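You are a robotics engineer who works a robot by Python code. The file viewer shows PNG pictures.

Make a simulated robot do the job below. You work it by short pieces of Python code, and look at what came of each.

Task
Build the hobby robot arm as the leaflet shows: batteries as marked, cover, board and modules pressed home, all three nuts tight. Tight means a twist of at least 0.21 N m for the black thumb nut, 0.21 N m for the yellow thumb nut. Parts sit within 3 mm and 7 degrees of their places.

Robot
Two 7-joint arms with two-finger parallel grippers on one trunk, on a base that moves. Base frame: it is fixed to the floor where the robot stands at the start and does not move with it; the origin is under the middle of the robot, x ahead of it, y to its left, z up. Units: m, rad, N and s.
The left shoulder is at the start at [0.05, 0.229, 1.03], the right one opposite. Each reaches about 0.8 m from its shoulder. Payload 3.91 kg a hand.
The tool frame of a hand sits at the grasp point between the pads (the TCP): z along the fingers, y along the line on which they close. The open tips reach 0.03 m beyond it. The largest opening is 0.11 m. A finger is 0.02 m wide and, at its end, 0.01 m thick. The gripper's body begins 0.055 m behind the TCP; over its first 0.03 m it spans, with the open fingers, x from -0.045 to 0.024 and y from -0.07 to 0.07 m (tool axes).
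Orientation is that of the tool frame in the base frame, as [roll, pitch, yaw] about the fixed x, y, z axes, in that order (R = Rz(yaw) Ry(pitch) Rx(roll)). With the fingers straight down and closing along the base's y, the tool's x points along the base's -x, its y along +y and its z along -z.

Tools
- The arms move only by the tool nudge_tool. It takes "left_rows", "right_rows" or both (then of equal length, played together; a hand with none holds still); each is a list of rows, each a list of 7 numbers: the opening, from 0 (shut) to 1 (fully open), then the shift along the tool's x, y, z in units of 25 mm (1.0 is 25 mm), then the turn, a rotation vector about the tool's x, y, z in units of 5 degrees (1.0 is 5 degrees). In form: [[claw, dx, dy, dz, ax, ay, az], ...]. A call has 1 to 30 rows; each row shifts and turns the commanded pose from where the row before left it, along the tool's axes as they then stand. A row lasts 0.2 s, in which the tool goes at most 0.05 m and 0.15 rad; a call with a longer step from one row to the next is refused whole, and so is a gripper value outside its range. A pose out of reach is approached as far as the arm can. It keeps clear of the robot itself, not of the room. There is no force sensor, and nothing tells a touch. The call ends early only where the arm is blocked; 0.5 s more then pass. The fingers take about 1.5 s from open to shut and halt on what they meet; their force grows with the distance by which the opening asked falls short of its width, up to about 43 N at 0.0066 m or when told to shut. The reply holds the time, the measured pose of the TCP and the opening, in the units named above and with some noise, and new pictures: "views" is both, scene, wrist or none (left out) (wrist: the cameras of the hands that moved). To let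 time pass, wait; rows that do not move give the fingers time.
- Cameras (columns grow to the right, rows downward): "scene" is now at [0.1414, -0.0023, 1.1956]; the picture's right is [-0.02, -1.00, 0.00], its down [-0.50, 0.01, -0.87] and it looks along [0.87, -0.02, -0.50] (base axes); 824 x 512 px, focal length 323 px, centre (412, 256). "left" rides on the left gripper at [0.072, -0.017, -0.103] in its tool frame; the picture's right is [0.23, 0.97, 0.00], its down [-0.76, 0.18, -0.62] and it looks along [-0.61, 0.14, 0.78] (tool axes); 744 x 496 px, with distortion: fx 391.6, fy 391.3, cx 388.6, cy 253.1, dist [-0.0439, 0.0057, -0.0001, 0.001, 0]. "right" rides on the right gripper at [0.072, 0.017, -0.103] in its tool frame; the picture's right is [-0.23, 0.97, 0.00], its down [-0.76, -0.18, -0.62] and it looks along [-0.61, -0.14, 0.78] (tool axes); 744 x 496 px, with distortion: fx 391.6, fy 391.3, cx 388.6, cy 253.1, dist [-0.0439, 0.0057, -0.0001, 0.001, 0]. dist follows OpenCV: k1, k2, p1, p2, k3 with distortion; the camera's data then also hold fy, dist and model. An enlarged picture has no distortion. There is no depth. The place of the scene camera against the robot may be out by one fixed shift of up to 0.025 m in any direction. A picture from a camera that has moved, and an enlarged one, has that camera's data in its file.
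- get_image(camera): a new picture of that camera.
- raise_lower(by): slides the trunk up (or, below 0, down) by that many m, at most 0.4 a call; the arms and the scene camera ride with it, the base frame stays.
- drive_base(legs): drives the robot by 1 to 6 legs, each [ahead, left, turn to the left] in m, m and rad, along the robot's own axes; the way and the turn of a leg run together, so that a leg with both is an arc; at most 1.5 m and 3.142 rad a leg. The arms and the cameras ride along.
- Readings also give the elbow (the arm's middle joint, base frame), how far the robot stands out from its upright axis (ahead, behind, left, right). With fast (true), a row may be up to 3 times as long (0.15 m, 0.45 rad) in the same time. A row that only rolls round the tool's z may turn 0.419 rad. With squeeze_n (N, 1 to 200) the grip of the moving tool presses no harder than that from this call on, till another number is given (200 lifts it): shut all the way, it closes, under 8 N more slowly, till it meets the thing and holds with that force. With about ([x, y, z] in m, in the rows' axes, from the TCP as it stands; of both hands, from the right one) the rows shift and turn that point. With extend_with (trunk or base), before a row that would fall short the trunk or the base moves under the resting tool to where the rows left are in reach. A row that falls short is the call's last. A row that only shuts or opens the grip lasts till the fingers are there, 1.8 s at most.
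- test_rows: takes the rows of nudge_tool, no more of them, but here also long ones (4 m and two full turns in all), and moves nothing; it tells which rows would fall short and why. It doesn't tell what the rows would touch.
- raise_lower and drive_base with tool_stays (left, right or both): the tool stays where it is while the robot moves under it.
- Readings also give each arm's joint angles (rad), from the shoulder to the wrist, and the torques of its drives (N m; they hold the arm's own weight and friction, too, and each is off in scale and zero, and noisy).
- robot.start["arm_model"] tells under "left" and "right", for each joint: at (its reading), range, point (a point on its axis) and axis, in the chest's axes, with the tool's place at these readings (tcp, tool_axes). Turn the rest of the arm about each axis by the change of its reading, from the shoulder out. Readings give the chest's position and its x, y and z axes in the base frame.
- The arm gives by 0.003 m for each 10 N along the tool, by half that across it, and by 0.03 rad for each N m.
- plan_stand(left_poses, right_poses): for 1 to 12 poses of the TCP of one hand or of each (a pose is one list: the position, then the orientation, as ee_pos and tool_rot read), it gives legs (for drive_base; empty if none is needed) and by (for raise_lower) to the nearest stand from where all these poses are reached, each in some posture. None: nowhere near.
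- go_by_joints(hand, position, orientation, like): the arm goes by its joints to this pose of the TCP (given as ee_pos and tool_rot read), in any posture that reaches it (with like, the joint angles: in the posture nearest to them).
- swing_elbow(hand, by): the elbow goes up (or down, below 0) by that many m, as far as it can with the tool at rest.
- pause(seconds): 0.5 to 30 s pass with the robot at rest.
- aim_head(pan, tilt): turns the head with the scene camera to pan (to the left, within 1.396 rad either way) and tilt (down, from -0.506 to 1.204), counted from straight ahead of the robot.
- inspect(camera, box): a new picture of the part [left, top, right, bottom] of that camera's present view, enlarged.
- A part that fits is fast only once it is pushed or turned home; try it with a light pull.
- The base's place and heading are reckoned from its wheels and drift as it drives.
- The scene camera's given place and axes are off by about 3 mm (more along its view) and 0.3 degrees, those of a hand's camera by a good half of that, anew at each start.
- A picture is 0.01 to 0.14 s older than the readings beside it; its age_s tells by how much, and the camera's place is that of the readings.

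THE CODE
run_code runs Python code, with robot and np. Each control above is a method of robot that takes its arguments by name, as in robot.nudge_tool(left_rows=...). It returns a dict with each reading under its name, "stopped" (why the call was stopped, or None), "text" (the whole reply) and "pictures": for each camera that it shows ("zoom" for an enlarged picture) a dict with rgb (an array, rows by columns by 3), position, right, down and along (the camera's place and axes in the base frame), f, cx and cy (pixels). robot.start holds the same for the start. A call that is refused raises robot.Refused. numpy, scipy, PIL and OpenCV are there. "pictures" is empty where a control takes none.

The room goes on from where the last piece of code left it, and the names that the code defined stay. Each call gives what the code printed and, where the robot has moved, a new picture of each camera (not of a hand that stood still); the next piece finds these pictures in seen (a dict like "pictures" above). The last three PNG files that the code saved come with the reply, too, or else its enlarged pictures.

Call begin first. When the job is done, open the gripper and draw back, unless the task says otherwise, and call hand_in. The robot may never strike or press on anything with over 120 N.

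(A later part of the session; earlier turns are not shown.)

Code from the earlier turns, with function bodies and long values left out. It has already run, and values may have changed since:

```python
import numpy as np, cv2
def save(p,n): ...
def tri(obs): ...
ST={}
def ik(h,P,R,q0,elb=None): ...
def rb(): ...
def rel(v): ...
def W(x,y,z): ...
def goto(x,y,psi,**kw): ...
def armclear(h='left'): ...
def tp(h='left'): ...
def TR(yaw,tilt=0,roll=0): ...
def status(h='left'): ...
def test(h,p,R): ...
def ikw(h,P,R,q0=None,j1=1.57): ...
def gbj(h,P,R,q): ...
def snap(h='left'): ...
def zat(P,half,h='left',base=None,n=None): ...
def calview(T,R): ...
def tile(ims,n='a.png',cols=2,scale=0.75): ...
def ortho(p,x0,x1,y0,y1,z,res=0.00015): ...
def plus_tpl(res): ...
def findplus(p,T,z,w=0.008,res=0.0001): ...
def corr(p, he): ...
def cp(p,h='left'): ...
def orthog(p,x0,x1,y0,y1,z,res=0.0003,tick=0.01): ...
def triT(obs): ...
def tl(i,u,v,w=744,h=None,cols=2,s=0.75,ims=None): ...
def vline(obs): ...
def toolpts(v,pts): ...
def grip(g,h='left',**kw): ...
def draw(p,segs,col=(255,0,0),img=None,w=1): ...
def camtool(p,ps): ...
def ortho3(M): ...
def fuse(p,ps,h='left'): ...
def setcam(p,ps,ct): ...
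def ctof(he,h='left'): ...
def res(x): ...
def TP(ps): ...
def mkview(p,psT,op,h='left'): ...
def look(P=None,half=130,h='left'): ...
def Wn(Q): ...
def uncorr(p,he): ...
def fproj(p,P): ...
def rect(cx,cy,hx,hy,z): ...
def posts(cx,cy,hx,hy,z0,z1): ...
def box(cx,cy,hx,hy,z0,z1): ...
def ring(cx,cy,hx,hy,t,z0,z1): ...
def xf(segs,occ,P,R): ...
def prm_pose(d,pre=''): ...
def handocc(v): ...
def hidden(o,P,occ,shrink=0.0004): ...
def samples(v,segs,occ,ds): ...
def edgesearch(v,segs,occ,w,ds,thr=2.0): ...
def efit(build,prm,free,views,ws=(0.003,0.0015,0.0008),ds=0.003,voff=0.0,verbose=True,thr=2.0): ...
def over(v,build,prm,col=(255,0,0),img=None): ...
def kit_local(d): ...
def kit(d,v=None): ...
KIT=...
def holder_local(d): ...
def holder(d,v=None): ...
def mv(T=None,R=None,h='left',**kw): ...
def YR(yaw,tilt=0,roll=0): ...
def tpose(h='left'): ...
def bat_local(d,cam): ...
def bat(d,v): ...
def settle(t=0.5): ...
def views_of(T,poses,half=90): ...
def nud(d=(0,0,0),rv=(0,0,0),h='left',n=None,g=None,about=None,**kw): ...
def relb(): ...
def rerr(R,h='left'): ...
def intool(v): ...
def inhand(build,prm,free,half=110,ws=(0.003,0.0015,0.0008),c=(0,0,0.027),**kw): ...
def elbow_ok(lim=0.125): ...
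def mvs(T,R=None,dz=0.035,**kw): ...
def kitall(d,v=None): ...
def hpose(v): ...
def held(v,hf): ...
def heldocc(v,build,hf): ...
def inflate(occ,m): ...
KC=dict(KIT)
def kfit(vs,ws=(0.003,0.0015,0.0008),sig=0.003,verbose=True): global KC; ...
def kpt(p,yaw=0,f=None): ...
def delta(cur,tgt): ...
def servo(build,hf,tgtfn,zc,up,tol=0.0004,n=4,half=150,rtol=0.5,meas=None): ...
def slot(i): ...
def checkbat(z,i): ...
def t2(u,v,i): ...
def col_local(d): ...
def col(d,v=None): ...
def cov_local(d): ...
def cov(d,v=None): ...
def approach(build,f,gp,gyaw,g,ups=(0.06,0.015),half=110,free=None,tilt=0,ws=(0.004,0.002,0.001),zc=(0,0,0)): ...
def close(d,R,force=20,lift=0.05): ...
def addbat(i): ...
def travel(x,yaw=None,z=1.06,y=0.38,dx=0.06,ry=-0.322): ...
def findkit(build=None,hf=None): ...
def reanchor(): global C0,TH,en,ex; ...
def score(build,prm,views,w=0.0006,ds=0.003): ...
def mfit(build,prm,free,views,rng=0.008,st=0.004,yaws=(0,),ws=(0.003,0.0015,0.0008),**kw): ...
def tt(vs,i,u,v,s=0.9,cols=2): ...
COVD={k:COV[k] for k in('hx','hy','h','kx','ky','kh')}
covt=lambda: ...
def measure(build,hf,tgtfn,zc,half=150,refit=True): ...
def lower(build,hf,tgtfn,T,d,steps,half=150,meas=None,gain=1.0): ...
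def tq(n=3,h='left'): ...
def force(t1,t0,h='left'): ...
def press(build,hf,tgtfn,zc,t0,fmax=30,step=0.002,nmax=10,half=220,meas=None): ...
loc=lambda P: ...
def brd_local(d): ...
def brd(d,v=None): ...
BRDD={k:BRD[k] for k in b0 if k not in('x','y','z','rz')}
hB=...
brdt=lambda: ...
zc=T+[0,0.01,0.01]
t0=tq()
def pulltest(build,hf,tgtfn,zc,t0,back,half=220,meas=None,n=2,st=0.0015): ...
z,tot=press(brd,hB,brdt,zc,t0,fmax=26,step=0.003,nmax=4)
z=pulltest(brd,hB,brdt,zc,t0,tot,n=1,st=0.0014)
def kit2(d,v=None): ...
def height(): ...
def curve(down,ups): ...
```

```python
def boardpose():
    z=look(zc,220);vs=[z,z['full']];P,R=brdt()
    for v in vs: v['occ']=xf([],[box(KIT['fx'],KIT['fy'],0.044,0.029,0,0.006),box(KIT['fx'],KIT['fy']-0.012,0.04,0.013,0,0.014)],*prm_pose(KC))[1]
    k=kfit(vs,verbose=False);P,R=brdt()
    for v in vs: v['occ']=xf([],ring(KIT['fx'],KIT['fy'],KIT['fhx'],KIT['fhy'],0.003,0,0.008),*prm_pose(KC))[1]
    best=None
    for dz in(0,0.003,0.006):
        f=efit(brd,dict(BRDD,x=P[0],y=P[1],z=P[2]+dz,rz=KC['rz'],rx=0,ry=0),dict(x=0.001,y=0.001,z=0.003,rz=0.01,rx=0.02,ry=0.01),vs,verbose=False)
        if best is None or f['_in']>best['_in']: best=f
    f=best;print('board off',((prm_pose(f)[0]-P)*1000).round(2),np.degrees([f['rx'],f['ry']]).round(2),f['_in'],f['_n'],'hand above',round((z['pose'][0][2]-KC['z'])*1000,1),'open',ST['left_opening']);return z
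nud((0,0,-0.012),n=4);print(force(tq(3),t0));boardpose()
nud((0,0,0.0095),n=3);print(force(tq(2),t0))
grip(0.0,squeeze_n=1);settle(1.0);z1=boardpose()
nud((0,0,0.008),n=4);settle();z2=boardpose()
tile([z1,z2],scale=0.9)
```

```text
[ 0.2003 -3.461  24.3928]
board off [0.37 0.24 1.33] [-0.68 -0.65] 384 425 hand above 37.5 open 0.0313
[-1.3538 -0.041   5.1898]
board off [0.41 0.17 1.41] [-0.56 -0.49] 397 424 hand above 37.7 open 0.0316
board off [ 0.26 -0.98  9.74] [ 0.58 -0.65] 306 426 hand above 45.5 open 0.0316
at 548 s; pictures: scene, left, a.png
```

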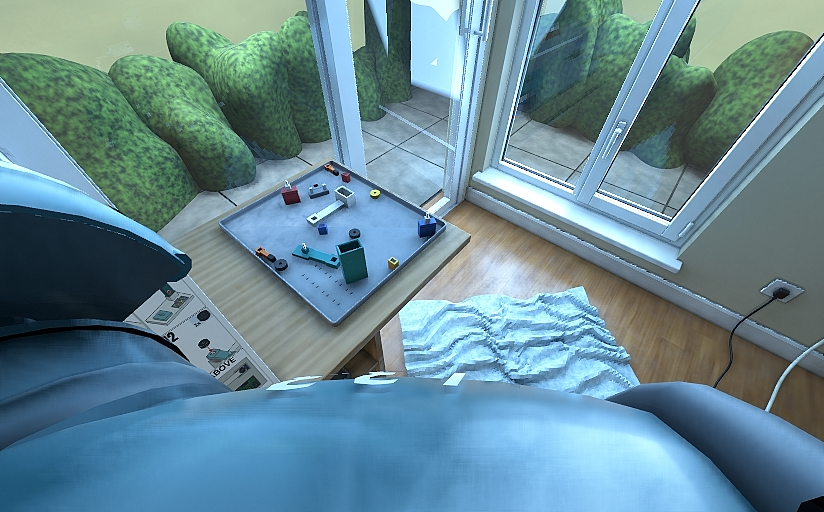

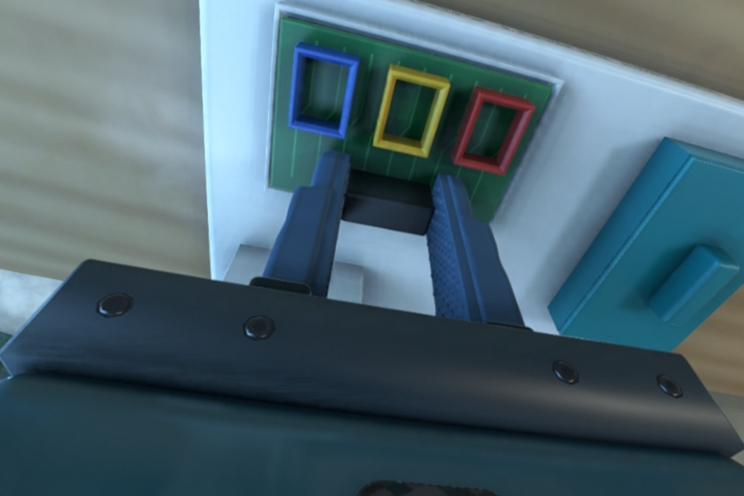

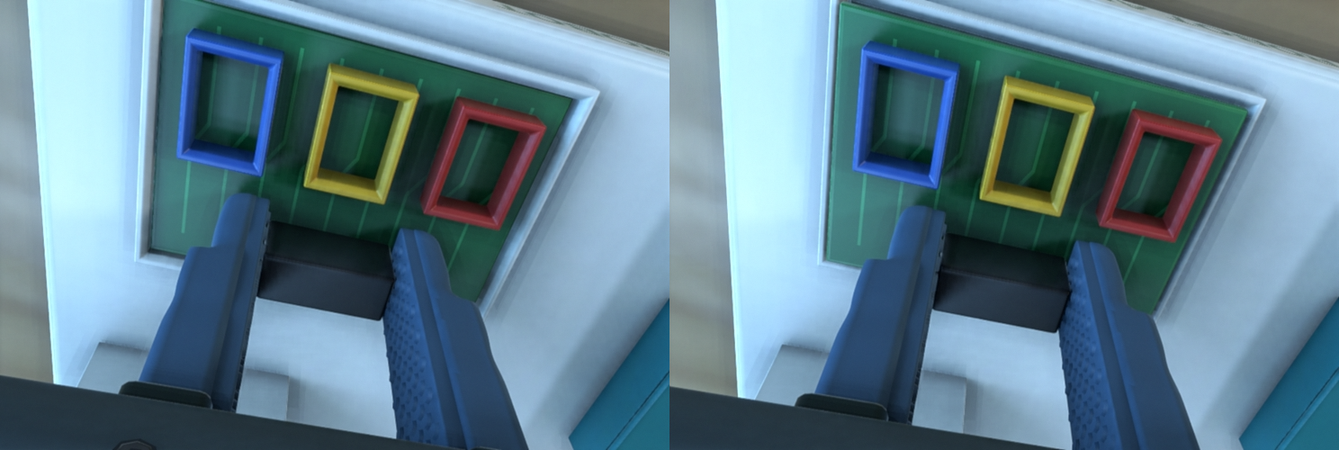

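```python
nud((0,0,-0.008),n=4);settle();grip(0.40,squeeze_n=30);settle();nud((0,0,0.02),n=2)
grip(0.44);settle();z0=boardpose()
# tips on the rims of the red and blue sockets
P,R=brdt();tgt=P+R@[0,-0.006,0.0124+0.0014+0.031+0.004]
nud(tgt-z0['pose'][0]+[0,0,0.004],rerr(YR(90.8)));settle();z0=boardpose();nud(tgt-z0['pose'][0]);t0=tq()
tot=0
for i in range(9):
    nud((0,0,-0.0025));tot+=0.0025;F=force(tq(2),t0);print(round(tot*1000,1),F.round(1),end=' ');z=boardpose()
    if F[2]>28: break
save(z,'a.png');status()
```

```text
board off [ 0.24 -0.05  1.99] [-0.92 -0.56] 428 478 hand above 56.5 open 0.0486
board off [0.14 0.29 1.75] [-0.01 -0.58] 342 398 hand above 52.4 open 0.0486
2.5 [ 0.3  0.6 -0.2] board off [0.09 0.31 1.61] [-0.24 -0.51] 336 390 hand above 45.8 open 0.0486
5.0 [ 0.1 -0.3  3.8] board off [0.09 0.34 1.55] [-0.18 -0.47] 335 390 hand above 43.8 open 0.0485
7.5 [ 0.6 -0.3  6.3] board off [0.09 0.36 1.56] [-0.1  -0.43] 334 390 hand above 43.8 open 0.0485
10.0 [ 0.6 -1.  12. ] board off [0.05 0.38 1.54] [-0.08 -0.49] 334 390 hand above 43.7 open 0.0485
12.5 [ 0.7 -2.3 18.6] board off [0.05 0.38 1.51] [-0.1  -0.47] 336 390 hand above 43.6 open 0.0485
15.0 [ 0.3 -1.7 22.4] board off [0.08 0.38 1.53] [-0.11 -0.41] 336 388 hand above 43.6 open 0.0485
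17.5 [ 0.7 -2.8 29. ] board off [0.11 0.37 1.65] [ 0.03 -0.36] 333 390 hand above 43.5 open 0.0485
left T [0.4752 0.3887 0.8452] yaw 90.84 z [ 0.0005  0.007  -1.    ] open 0.0485 q [1.038, 1.803, -1.995, 1.279, 2.105, -0.738, 0.597] clear (array([0.194, 0.123, 0.18 ]), array([0.373, 0.2  , 1.25 ])) chest 1.2282
at 566 s; pictures: scene, left, a.png
```

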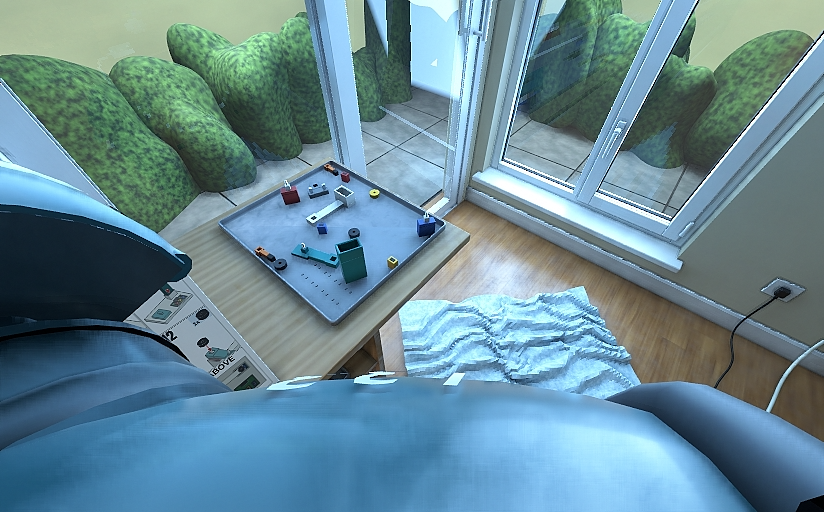

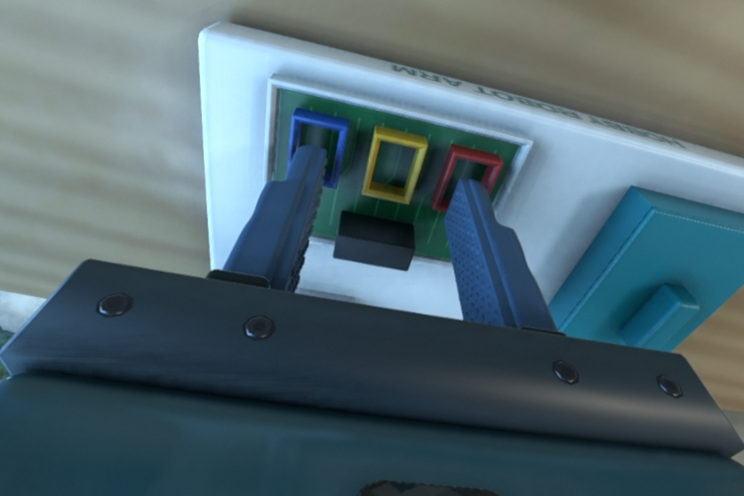

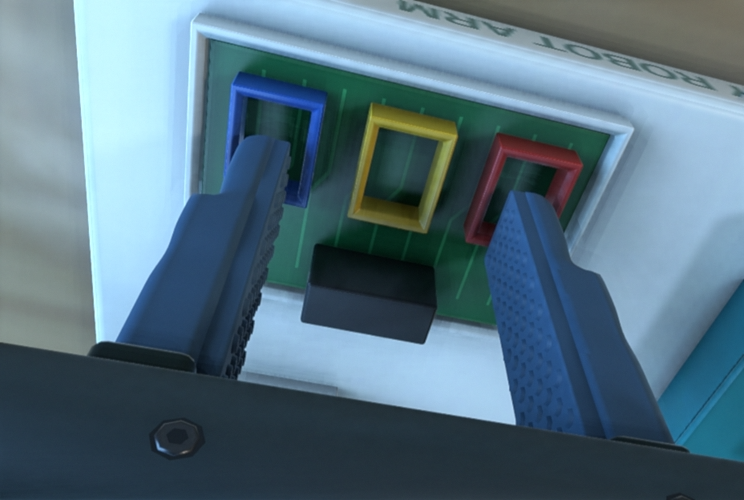

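```python
nud((0,0,0.03),n=3);grip(0.36);settle();z0=boardpose()
P,R=brdt();tgt=P+R@[0,0.019,0.0415]
d=tgt-z0['pose'][0];nud((d[0],d[1],0),rerr(YR(90.8)));nud((0,0,d[2]),n=2);settle()
t0=tq()
grip(0.0,squeeze_n=1);settle(2.0);z1=boardpose();print(force(tq(),t0))
for i in range(3):
    nud((0,0,0.002),n=1);print(force(tq(),t0).round(1),end=' ');z2=boardpose()
tile([z1,z2],scale=0.9)
```

```text
board off [0.22 0.07 1.97] [-0.46 -0.59] 360 408 hand above 61.0 open 0.0402
board off [ 0.3  -0.03  1.89] [-0.97 -0.58] 375 428 hand above 40.5 open 0.0318
[ 1.9622 -2.1425  0.9075]
[ 0.4 -0.4 -5.1] board off [ 0.27 -0.01  1.85] [-0.9  -0.57] 385 426 hand above 40.6 open 0.0318
[-0.  -0.  -0.8] board off [-0.28 -0.01  5.57] [-1.36  1.17] 301 428 hand above 43.9 open 0.0318
[-0.4  0.1 -0. ] board off [0.02 0.26 3.19] [-0.12 -0.61] 311 437 hand above 48.0 open 0.0318
at 583 s; pictures: scene, left, a.png
```

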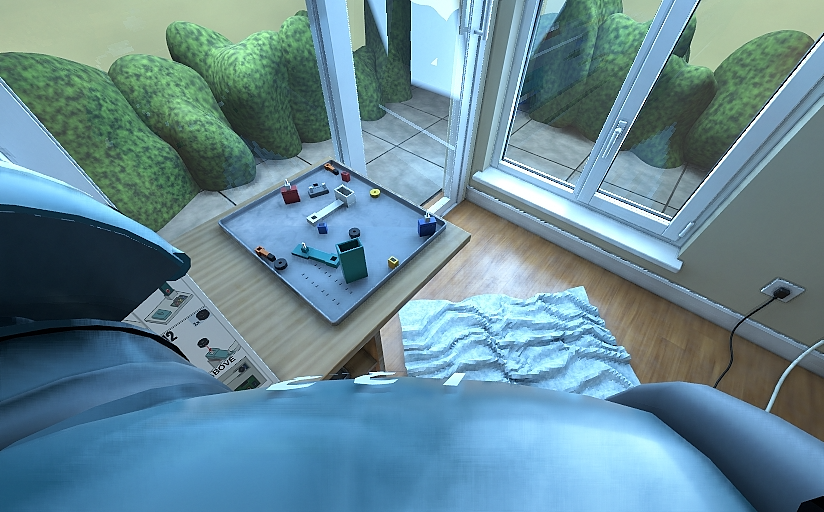

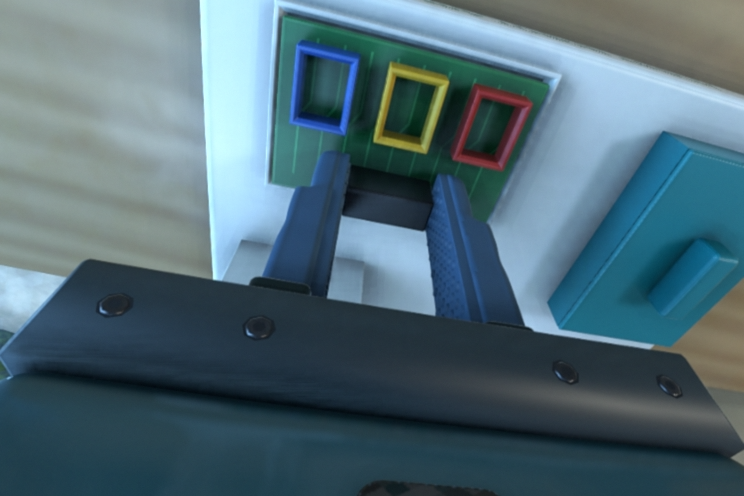

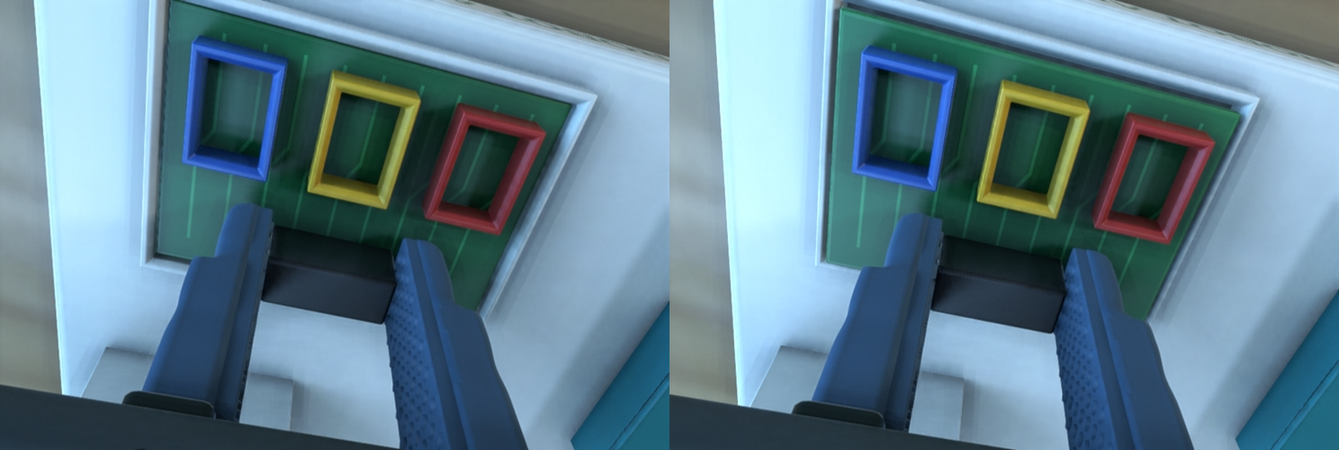

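```python
nud((0,0,-0.003),n=2);settle();boardpose();print(force(tq(2),t0))
nud((0,0,-0.004),n=2);settle();z=boardpose();print(force(tq(2),t0))
grip(0.40,squeeze_n=30);settle();nud((0,0,0.02),n=2)
def tippress(tgt,Rg,fmax=26,step=0.003,chk=None,nmax=9):
    """tgt: TCP at first touch (table coordinates, in the frame of the last kit fit)"""
    d=tgt-tp();nud((d[0],d[1],max(0,d[2]+0.004)),rerr(Rg));nud((0,0,tgt[2]+0.003-tp()[2]),n=2);t0=tq(2);tot=0
    for i in range(nmax):
        nud((0,0,-step));tot+=step;F=force(tq(2),t0);print(round(tot*1000,1),F.round(1),round(tp()[2]*1000,1),end=' | ')
        if F[2]>fmax: break
    print()
    z=chk() if chk else None
    nud((0,0,tot+0.012),n=3);settle();return z
grip(0.44);settle();z0=boardpose();P,R=brdt()
z1=tippress(P+R@[0,-0.006,0.0445],YR(90.8),chk=boardpose)
grip(0.36);settle();z0=boardpose()
P,R=brdt();d=P+R@[0,0.019,0.0415]-z0['pose'][0];nud((d[0],d[1],0),rerr(YR(90.8)));nud((0,0,d[2]),n=2);settle();t0=tq()
grip(0.0,squeeze_n=1);settle(2.0);boardpose();print(force(tq(),t0))
nud((0,0,0.0016));print(force(tq(),t0).round(1),end=' ');z2=boardpose()
nud((0,0,-0.0016));grip(0.40,squeeze_n=30);settle();nud((0,0,0.02),n=2);settle();z3=boardpose()
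tile([z1,z3],scale=0.8)
```

```text
board off [-0.23  0.98  3.08] [0.03 0.14] 371 429 hand above 42.9 open 0.0318
[ 0.6336 -1.8408 -1.1083]
board off [ 0.26 -0.02  1.86] [-0.88 -0.72] 384 430 hand above 40.6 open 0.0318
[ 0.6573 -1.2911  2.2477]
board off [ 0.24 -0.01  1.87] [-0.84 -0.61] 440 484 hand above 59.0 open 0.0489
3.0 [ 0.   0.4 -0.8] 848.4 | 6.0 [-0.1 -0.5  2.8] 846.2 | 9.0 [-0.7 -0.9  8.4] 846.1 | 12.0 [-0.5 -2.5 15.8] 846.0 | 15.0 [-0.  -3.8 22.9] 845.9 | 18.0 [ 0.2 -5.5 29.8] 845.8 | 
board off [0.07 0.4  1.53] [-0.06 -0.48] 332 388 hand above 43.5 open 0.0489
board off [0.14 0.28 1.62] [-0.17 -0.48] 348 400 hand above 60.3 open 0.04
board off [ 0.27 -0.03  1.85] [-0.91 -0.67] 391 429 hand above 40.8 open 0.0315
[ 0.1662 -0.1815 -0.1097]
[ 0.2 -0.8 -2. ] board off [ 0.27 -0.05  1.88] [-0.98 -0.66] 395 429 hand above 40.9 open 0.0315
board off [ 0.21 -0.03  1.84] [-0.91 -0.63] 431 480 hand above 60.6 open 0.0441
at 619 s; pictures: scene, left, a.png
```

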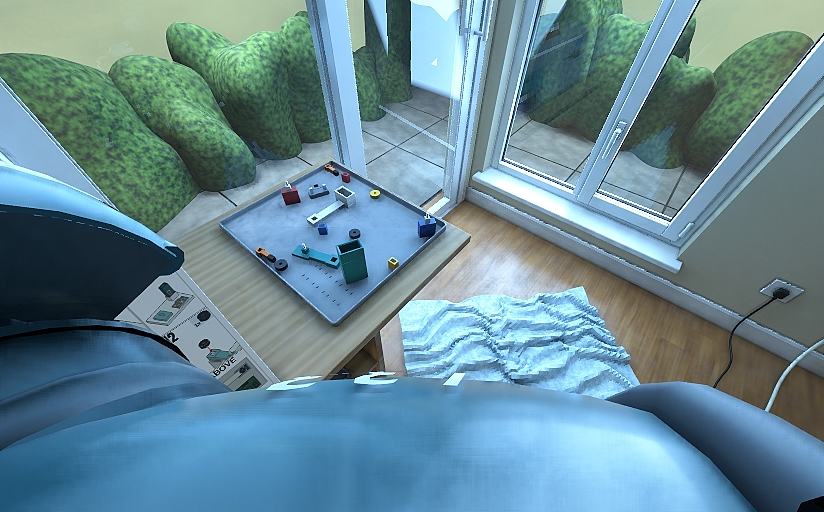

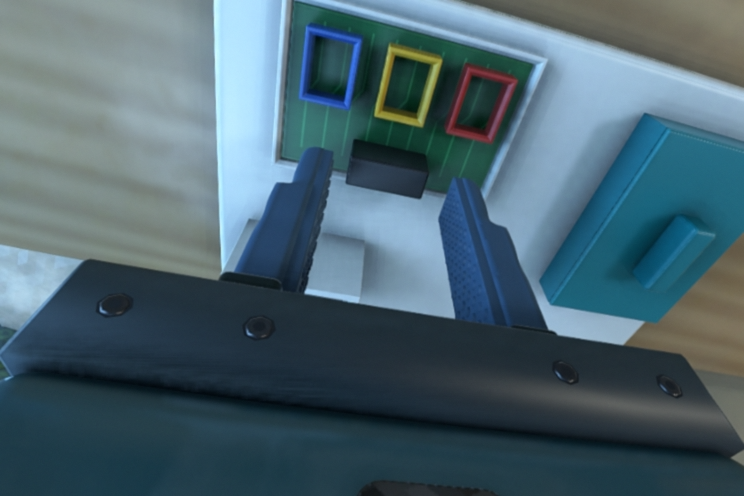

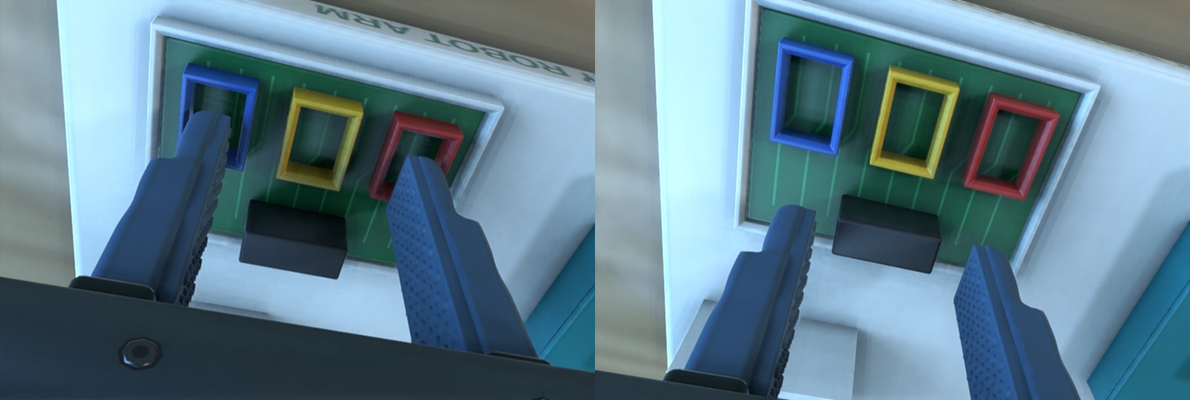

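```python
KC['extra']+= [box(KIT['fx'],KIT['fy']+0.0207,0.0165,0.007,0,0.023),box(KIT['fx'],KIT['fy']-0.012,0.04,0.013,0,0.014)]
def coverpose():
    z=look(covt()[0]+[0.04,0,0.01],230);vs=[z,z['full']];kfit(vs,verbose=False);P,R=covt()
    f=efit(cov,dict(COVD,x=P[0],y=P[1],z=P[2],rz=KC['rz'],rx=0,ry=0),dict(x=0.001,y=0.001,z=0.003,rz=0.01,rx=0.01,ry=0.01),vs,verbose=False)
    print('cover off',((prm_pose(f)[0]-P)*1000).round(2),np.degrees([f['rx'],f['ry']]).round(2),f['_in'],f['_n'],'hand above',round((z['pose'][0][2]-KC['z'])*1000,1));return z
nud((0,0,0.04),n=2);P,R=covt();grip(0.3);mvs(P+[0,0,0.10],YR(90.8));mvs(P+[0,0,0.075],YR(90.8));settle();z0=coverpose();P,R=covt()
d=P+[0,0,0.075]-z0['pose'][0];nud(d)
z1=tippress(P+[0,0,0.021+0.030],YR(90.8),chk=coverpose,fmax=22)
z0=coverpose();P,R=covt();d=P+[0,0,0.055]-z0['pose'][0];nud(d,rerr(YR(90.8)),n=2);settle();t0=tq()
grip(0.0,squeeze_n=1);settle(2.0);coverpose();print(force(tq(),t0),ST['left_opening'])
nud((0,0,0.002));print(force(tq(),t0).round(1),end=' ');z2=coverpose()
nud((0,0,-0.002));grip(0.30,squeeze_n=30);settle();nud((0,0,0.02),n=2);settle();z3=coverpose();status()
tile([z1,z3],scale=0.8)
```

```text
cover off [ 0.27  0.11 -1.18] [0.26 0.32] 253 300 hand above 75.0
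3.0 [ 0.1 -0.4  2.1] 853.6 | 6.0 [-0.5 -0.6  9.1] 853.5 | 9.0 [-0.  -1.3 18.2] 853.4 | 12.0 [ 0.9 -2.9 25.4] 853.3 | 
cover off [ 0.44  0.14 -0.94] [0.12 0.06] 212 284 hand above 51.3
cover off [ 0.4   0.11 -1.02] [0.08 0.11] 238 300 hand above 66.7
cover off [ 0.25  0.53 -0.13] [1.22 0.08] 217 244 hand above 54.8
[ 2.214   0.1838 -0.0621] 0.0117
[ 0.7  0.3 -0.3] cover off [-0.13  0.11  1.76] [ 1.22 -0.07] 219 244 hand above 56.8
cover off [-0.25 -0.09 -1.45] [0.21 1.37] 228 302 hand above 74.4
left T [0.3423 0.4168 0.8768] yaw 91.01 z [-0.0006 -0.001  -1.    ] open 0.0325 q [1.344, 2.011, -2.217, 1.07, 2.164, -0.913, 0.209] clear (array([0.187, 0.131, 0.211]), array([0.313, 0.173, 1.241])) chest 1.2264
at 647 s; pictures: scene, left, a.png
```

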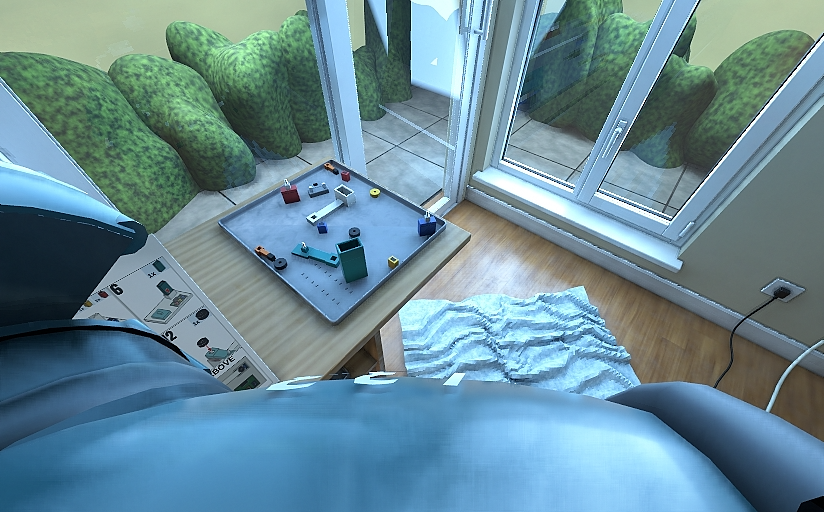

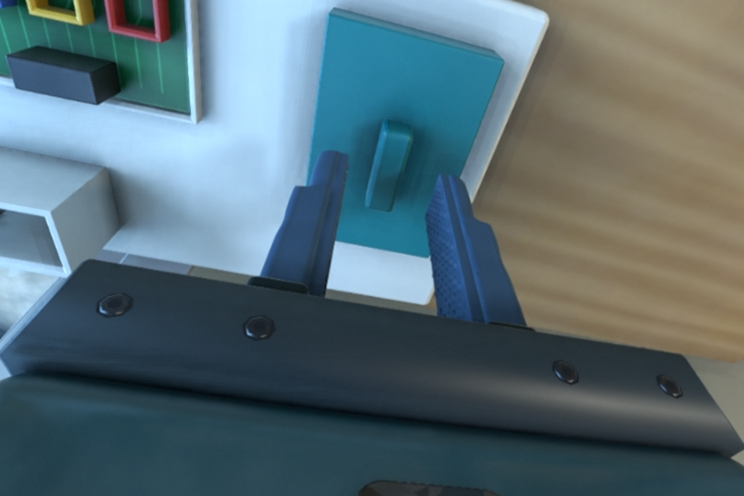

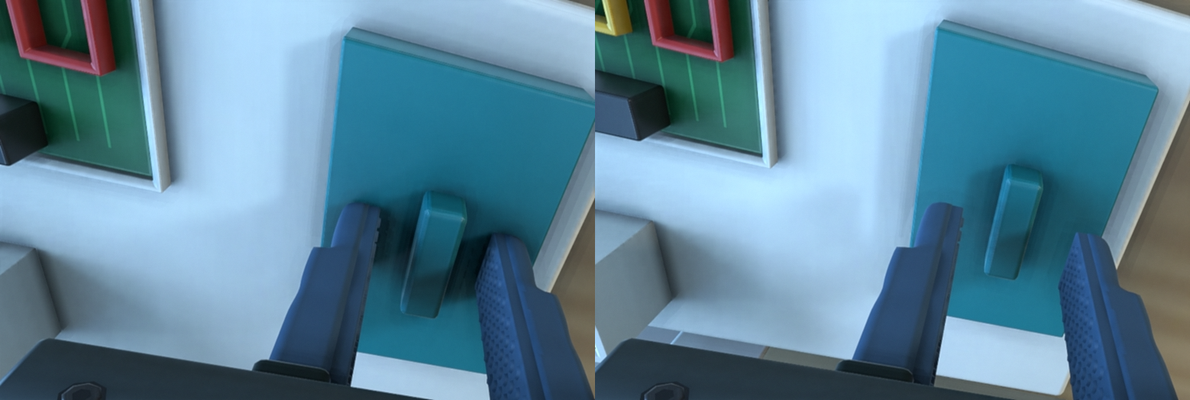

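```python
def cpose2():
    z=look(covt()[0]+[0.04,0,0.01],230);vs=[z,z['full']];kfit(vs,verbose=False);P,R=covt()
    f=efit(cov,dict(COVD,x=P[0],y=P[1],z=P[2]-0.0008,rz=KC['rz'],rx=0,ry=0),dict(x=0.001,y=0.001,z=0.001,rz=0.01),vs,ws=(0.0015,0.001,0.0006),verbose=False)
    print('off',((prm_pose(f)[0]-P)*1000).round(2),'yaw',round(np.degrees(f['rz']-KC['rz']),2),'hand',((z['pose'][0]-P)*1000).round(2));return z
def play_test(t0,a=0.0015,fn=None):
    for d in((a,0,0),(-2*a,0,0),(a,a,0),(0,-2*a,0),(0,a,0)):
        nud(d);print('   ',np.array(d)*1000,force(tq(2),t0).round(1),end=' ');z=(fn or cpose2)()
    return z
z0=cpose2();P,R=covt();d=P+[0,0,0.0535]-z0['pose'][0];nud(d,rerr(YR(90.8)),n=2);settle();t0=tq()
grip(0.0,squeeze_n=15);settle(1.0);print('free');cpose2();play_test(t0)
nud((0,0,-0.012),n=4);print('press',force(tq(3),t0),end=' ');cpose2();nud((0,0,0.012),n=4);print('back',force(tq(3),t0),end=' ');cpose2()
z=play_test(t0);save(z,'a.png')
```

```text
off [ 0.05 -0.19 -1.23] yaw -0.37 hand [-0.51 -0.53 74.41]
free
off [ 0.47  0.41 -0.75] yaw 0.05 hand [ 0.44 -0.94 53.72]
    [1.5 0.  0. ] [-2.9 -1.4 -1.2] off [ 0.33  0.61 -0.65] yaw 0.06 hand [ 0.38 -0.72 53.83]
    [-3.  0.  0.] [ 1.1 -2.4 -1.9] off [ 0.27  0.6  -0.68] yaw 0.06 hand [ 0.21 -0.72 53.82]
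    [1.5 1.5 0. ] [ 0.1 -6.6  0.3] off [ 0.34  0.58 -0.61] yaw 0.08 hand [ 0.37 -0.62 53.87]
    [ 0. -3.  0.] [-1.6  1.4 -0.1] off [ 0.27  0.54 -0.76] yaw 0.07 hand [ 0.25 -0.8  53.84]
    [0.  1.5 0. ] [-2.2 -1.8 -1.1] off [ 0.27  0.55 -0.73] yaw 0.05 hand [ 0.26 -0.77 53.83]
press [-1.4724 -4.1213 24.0997] off [ 0.33  0.66 -0.69] yaw 0.11 hand [ 0.37 -0.48 51.41]
back [-0.1628 -0.595  -0.3163] off [0.56 0.21 3.18] yaw -0.01 hand [ 0.51 -0.14 55.53]
    [1.5 0.  0. ] [-2.6  0.  -1.1] off [ 0.85 -0.03  3.2 ] yaw -0.2 hand [ 0.96 -0.41 55.43]
    [-3.  0.  0.] [ 2.8 -0.3  1.3] off [-0.19  0.15  1.98] yaw -0.16 hand [-0.5  -0.23 54.31]
    [1.5 1.5 0. ] [ 0.6 -3.6 -0.1] off [-0.15  0.73  1.3 ] yaw -0.18 hand [-0.29  0.07 53.55]
    [ 0. -3.  0.] [ 0.4  1.8 -0.4] off [-0.04  0.26  0.97] yaw -0.13 hand [-0.13 -0.9  53.29]
    [0.  1.5 0. ] [0.1 0.3 0.2] off [-0.06  0.28  0.93] yaw -0.11 hand [-0.18 -0.79 53.21]
at 674 s; pictures: scene, left, a.png
```

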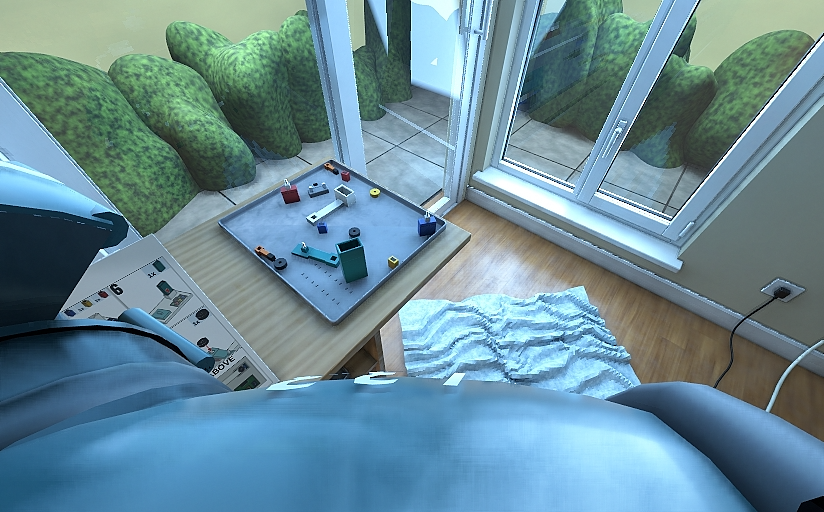

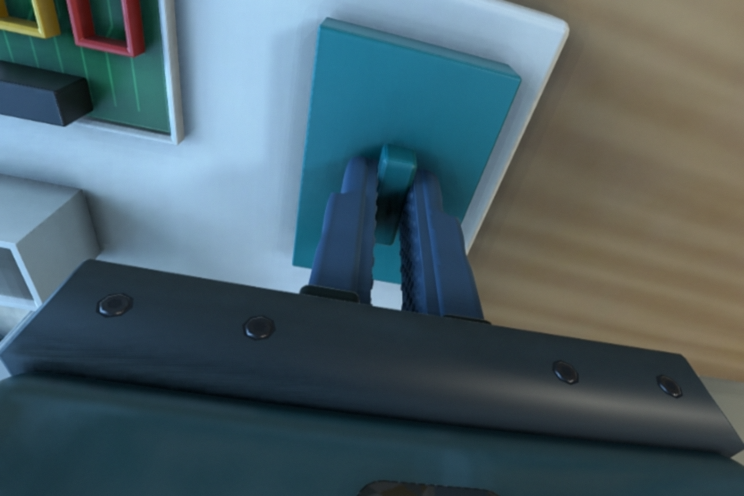

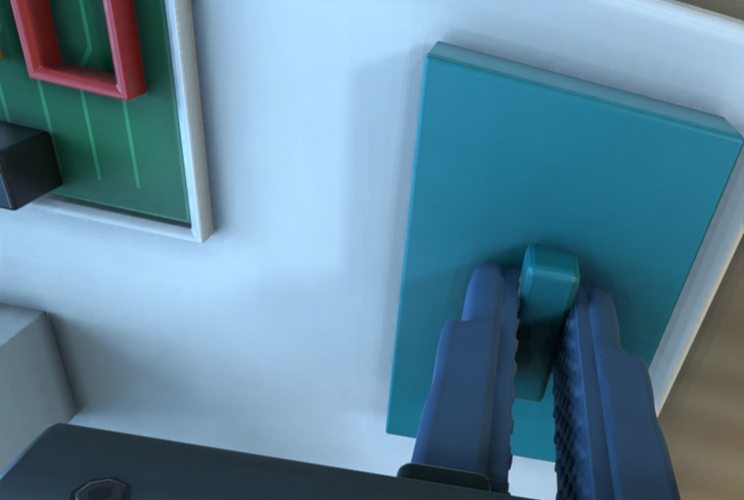

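```python
nud((0.0004,0.0002,-0.006),n=3);print(force(tq(2),t0));cpose2()
nud((0,0,0.002));grip(0.30,squeeze_n=30);settle();nud((0,0,0.015),n=2);settle();z0=cpose2();P,R=covt()
z1=tippress(P+[0,0,0.051],YR(90.8),chk=cpose2,fmax=22)
z0=cpose2();P,R=covt();d=P+[0.0003,0.0005,0.055]-z0['pose'][0];nud(d,rerr(YR(90.8)),n=2);settle();t0=tq()
grip(0.0,squeeze_n=6);settle(1.5);cpose2()
for d in((0.0012,0,0),(-0.0024,0,0),(0.0012,0,0)):
    nud(d);print('   ',np.array(d)*1000,force(tq(2),t0).round(1),end=' ');cpose2()
grip(0.30,squeeze_n=30);settle();nud((0,0,0.012),n=2);settle();z0=cpose2();P,R=covt()
z1=tippress(P+[0,0,0.051],YR(90.8),chk=cpose2,fmax=15);z=cpose2();save(z,'a.png')
```

```text
[-0.5467 -1.5137  8.2523]
off [ 0.13  0.87 -0.8 ] yaw -0.02 hand [ 0.03 -0.11 51.29]
off [ 0.36  0.1  -1.02] yaw -0.4 hand [-0.33  0.25 64.75]
3.0 [-0.3 -0.2 -1.6] 853.3 | 6.0 [-0.5 -1.7  7.3] 853.2 | 9.0 [ 0.  -2.2 15.8] 853.1 | 12.0 [ 0.5 -2.4 25. ] 853.0 | 
off [ 0.45  0.57 -1.14] yaw -0.39 hand [ 1.78 -0.52 51.25]
off [ 0.39  0.28 -1.11] yaw -0.49 hand [ 1.8  -0.98 65.52]
off [ 0.27  0.35 -0.7 ] yaw -0.08 hand [ 0.22  0.72 55.48]
    [1.2 0.  0. ] [-2.3  0.7  0.2] off [ 0.28  0.32 -0.68] yaw -0.07 hand [ 0.25  0.67 55.49]
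    [-2.4  0.   0. ] [ 1.1 -2.4  0.1] off [ 0.27  0.33 -0.71] yaw -0.12 hand [ 0.17  0.75 55.48]
    [1.2 0.  0. ] [ 0.6  0.5 -1.1] off [ 0.3   0.34 -0.67] yaw -0.11 hand [ 0.23  0.74 55.49]
off [ 0.41  0.09 -1.03] yaw -0.33 hand [ 0.58  1.19 66.68]
3.0 [ 0.1 -0.5  2. ] 854.4 | 6.0 [-0.5 -1.4  8.5] 853.9 | 9.0 [-1.2 -3.1 15. ] 853.8 | 12.0 [-0.6 -3.4 22.1] 853.8 | 
off [ 0.51  0.09 -0.86] yaw -0.44 hand [-0.79  0.02 51.32]
off [ 0.39  0.07 -1.05] yaw -0.34 hand [ 0.1   0.81 67.16]
at 711 s; pictures: scene, left, a.png
```

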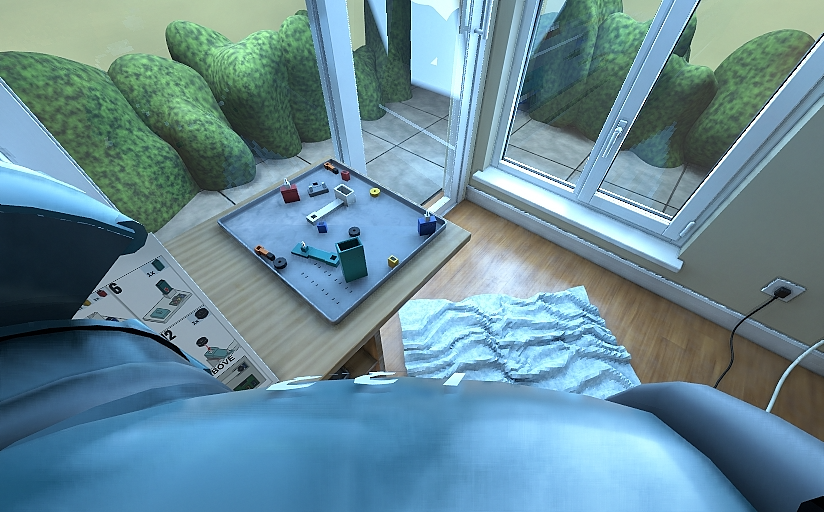

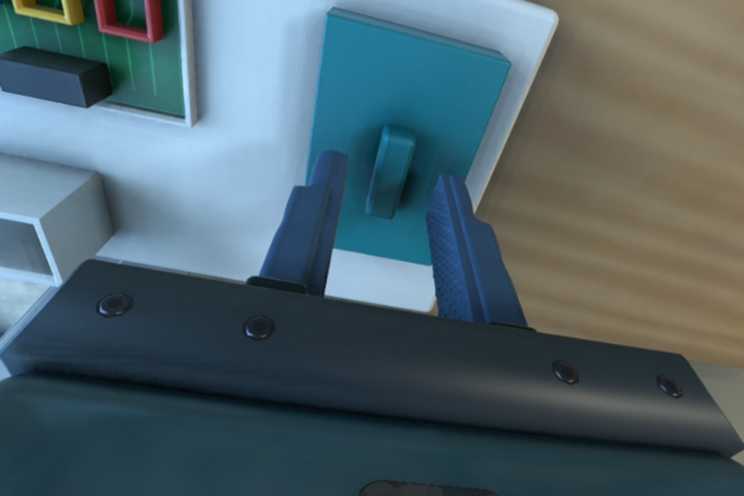

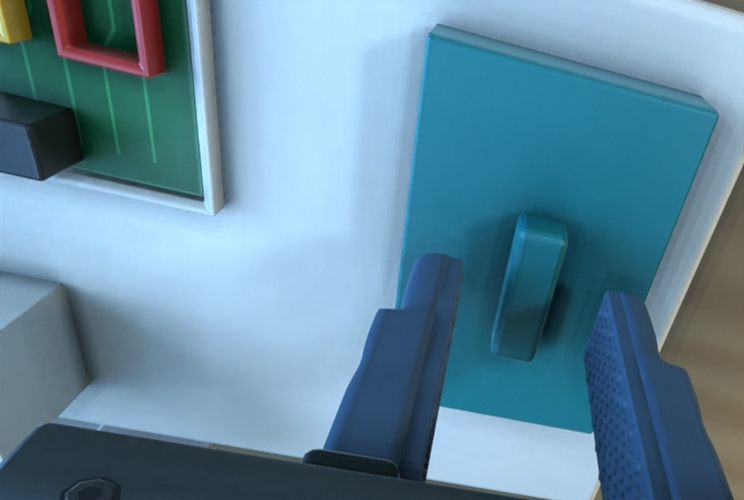

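```python
nud((0,0,0.03));mvs((0.41,0.41,0.98),YR(90));findkit();reanchor();grip(0.5)
travel(0.70,yaw=90)
T=(0.877,0.272,0.795)
mvs((0.85,0.30,1.02),YR(70))
mv_=views_of(T,[((0.87,0.27,0.93),YR(20)),((0.885,0.27,0.93),YR(150)),((0.877,0.26,0.92),YR(80,8))],half=70);status()
tile(mv_,cols=3,scale=0.6)
```

```text
fit 334/358 med 0.13 | x=421.12(0.04) y=435.83(0.07) z=803.10(0.11) rz=0.66(0.03)
robot at [ 0.4891 -0.3236  0.    ] 0.19657479924646537
travel q [0.806, 2.07, -1.173, 1.506, 1.941, -1.306, 0.827]
drive None dt 1.9 [ 0.6983 -0.321   0.    ] 0.19857479924646537
left T [0.8788 0.2582 0.9203] yaw 80.34 z [ 0.0207  0.137  -0.9904] open 0.055 q [0.614, 1.778, -1.152, 1.93, 1.389, -1.004, 1.485] clear (array([0.209, 0.191, 0.283]), array([0.618, 0.213, 1.265])) chest 1.2224
at 734 s; pictures: scene, right, left, a.png
```

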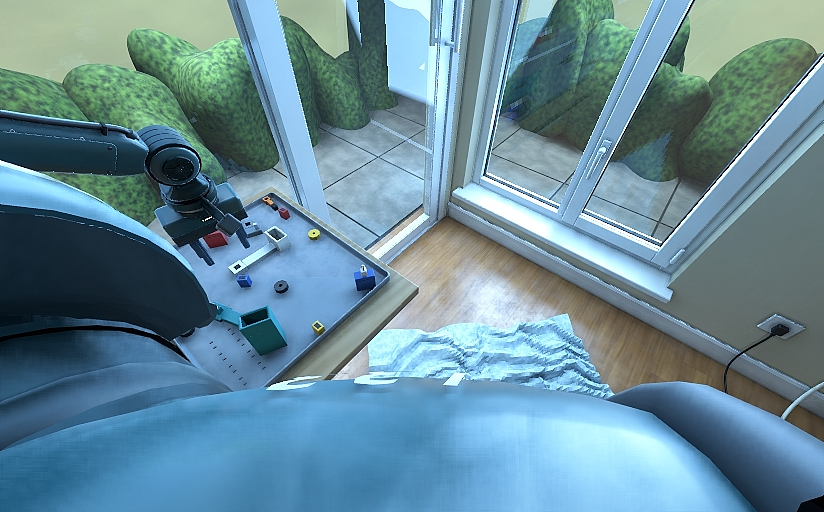

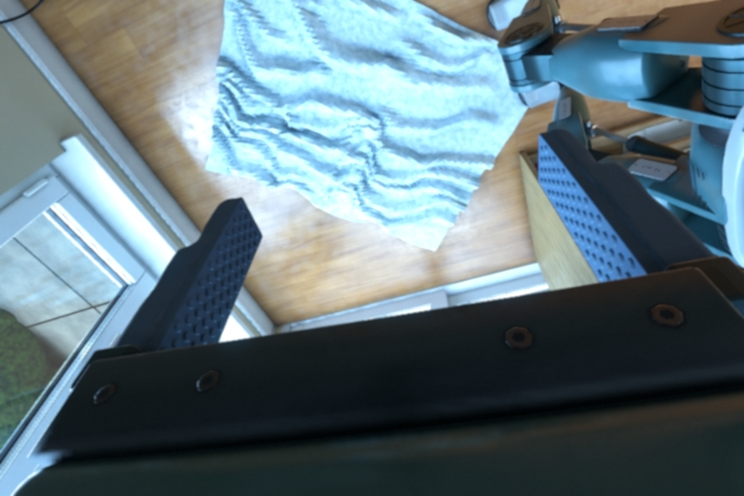

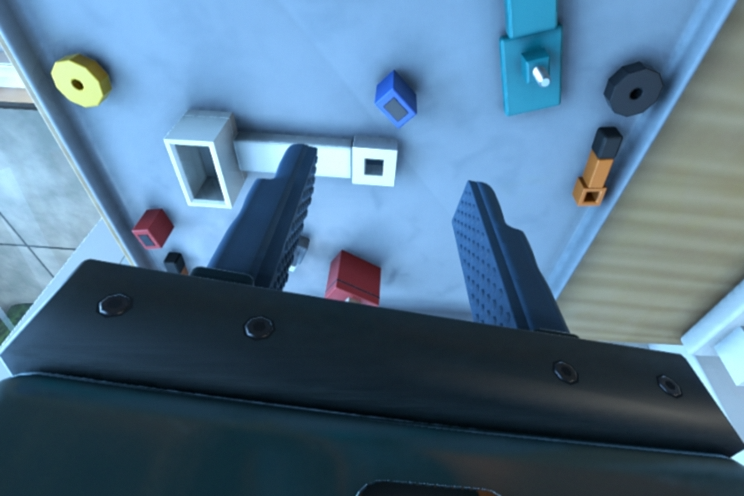

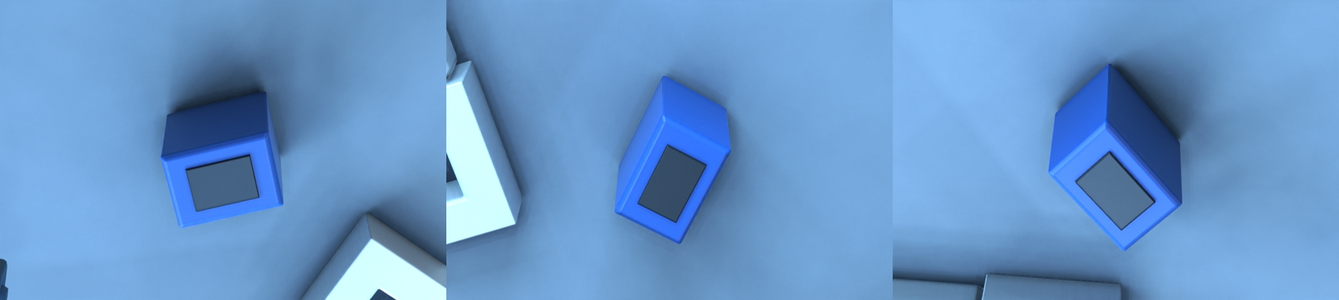

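```python
def t3(vs,i,u,v): return tt(vs,i,u,v,0.6,3)
cs=[tri([t3(mv_,0,181,228),t3(mv_,1,663,117),t3(mv_,2,1048,171)]),tri([t3(mv_,0,284,206),t3(mv_,1,615,212),t3(mv_,2,1125,250)]),tri([t3(mv_,0,269,132),t3(mv_,1,681,244),t3(mv_,2,1182,203)]),tri([t3(mv_,0,161,156),t3(mv_,1,731,151),t3(mv_,2,1107,123)])]
for c in cs: print(c)
cc=np.mean([c[0] for c in cs],0);e1=cs[1][0]-cs[0][0]+cs[2][0]-cs[3][0];yaw=np.arctan2(e1[1],e1[0])-np.pi/2;print(cc,np.degrees(yaw))
def mod_local(d):
    return rect(0,0,d['hx'],d['hy'],d['h'])+rect(0,0,d['hx'],d['hy'],0)+posts(0,0,d['hx'],d['hy'],0,d['h'])+rect(0,0,d['wx'],d['wy'],d['h']+0.0004),[box(0,0,d['hx'],d['hy'],0,d['h'])]
def mod(d,v=None): return xf(*mod_local(d),*prm_pose(d))
m0=dict(x=cc[0],y=cc[1],z=0.7813,rz=yaw,hx=0.007,hy=0.01,h=cc[2]-0.7813,wx=0.004,wy=0.006)
MOD=efit(mod,m0,dict(x=0.001,y=0.001,z=0.001,rz=0.03,hx=0.0005,hy=0.0005,h=0.002,wx=0.0005,wy=0.0005),mv_,ws=(0.0015,0.001,0.0006),voff=0.0004,ds=0.002)
tile([over(v,mod,MOD) for v in MOD['_views']],cols=3,scale=0.6)
```

```text
(array([0.8887, 0.2699, 0.81  ]), [0.0001, 0.0006, 0.0007])
(array([0.8747, 0.2835, 0.8098]), [0.0003, 0.0003, 0.0005])
(array([0.8653, 0.2737, 0.8098]), [0.0002, 0.0003, 0.0004])
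(array([0.8794, 0.2602, 0.8104]), [0.0002, 0.0002, 0.0003])
[0.877  0.2718 0.81  ] 45.83876415903058
fit 270/284 med 0.09 | x=877.13(0.24) y=271.82(0.27) z=781.37(0.71) rz=46.26(0.35) hx=6.81(0.06) hy=9.82(0.06) h=28.86(0.52) wx=4.05(0.10) wy=6.03(0.13)
at 734 s; pictures: a.png
```

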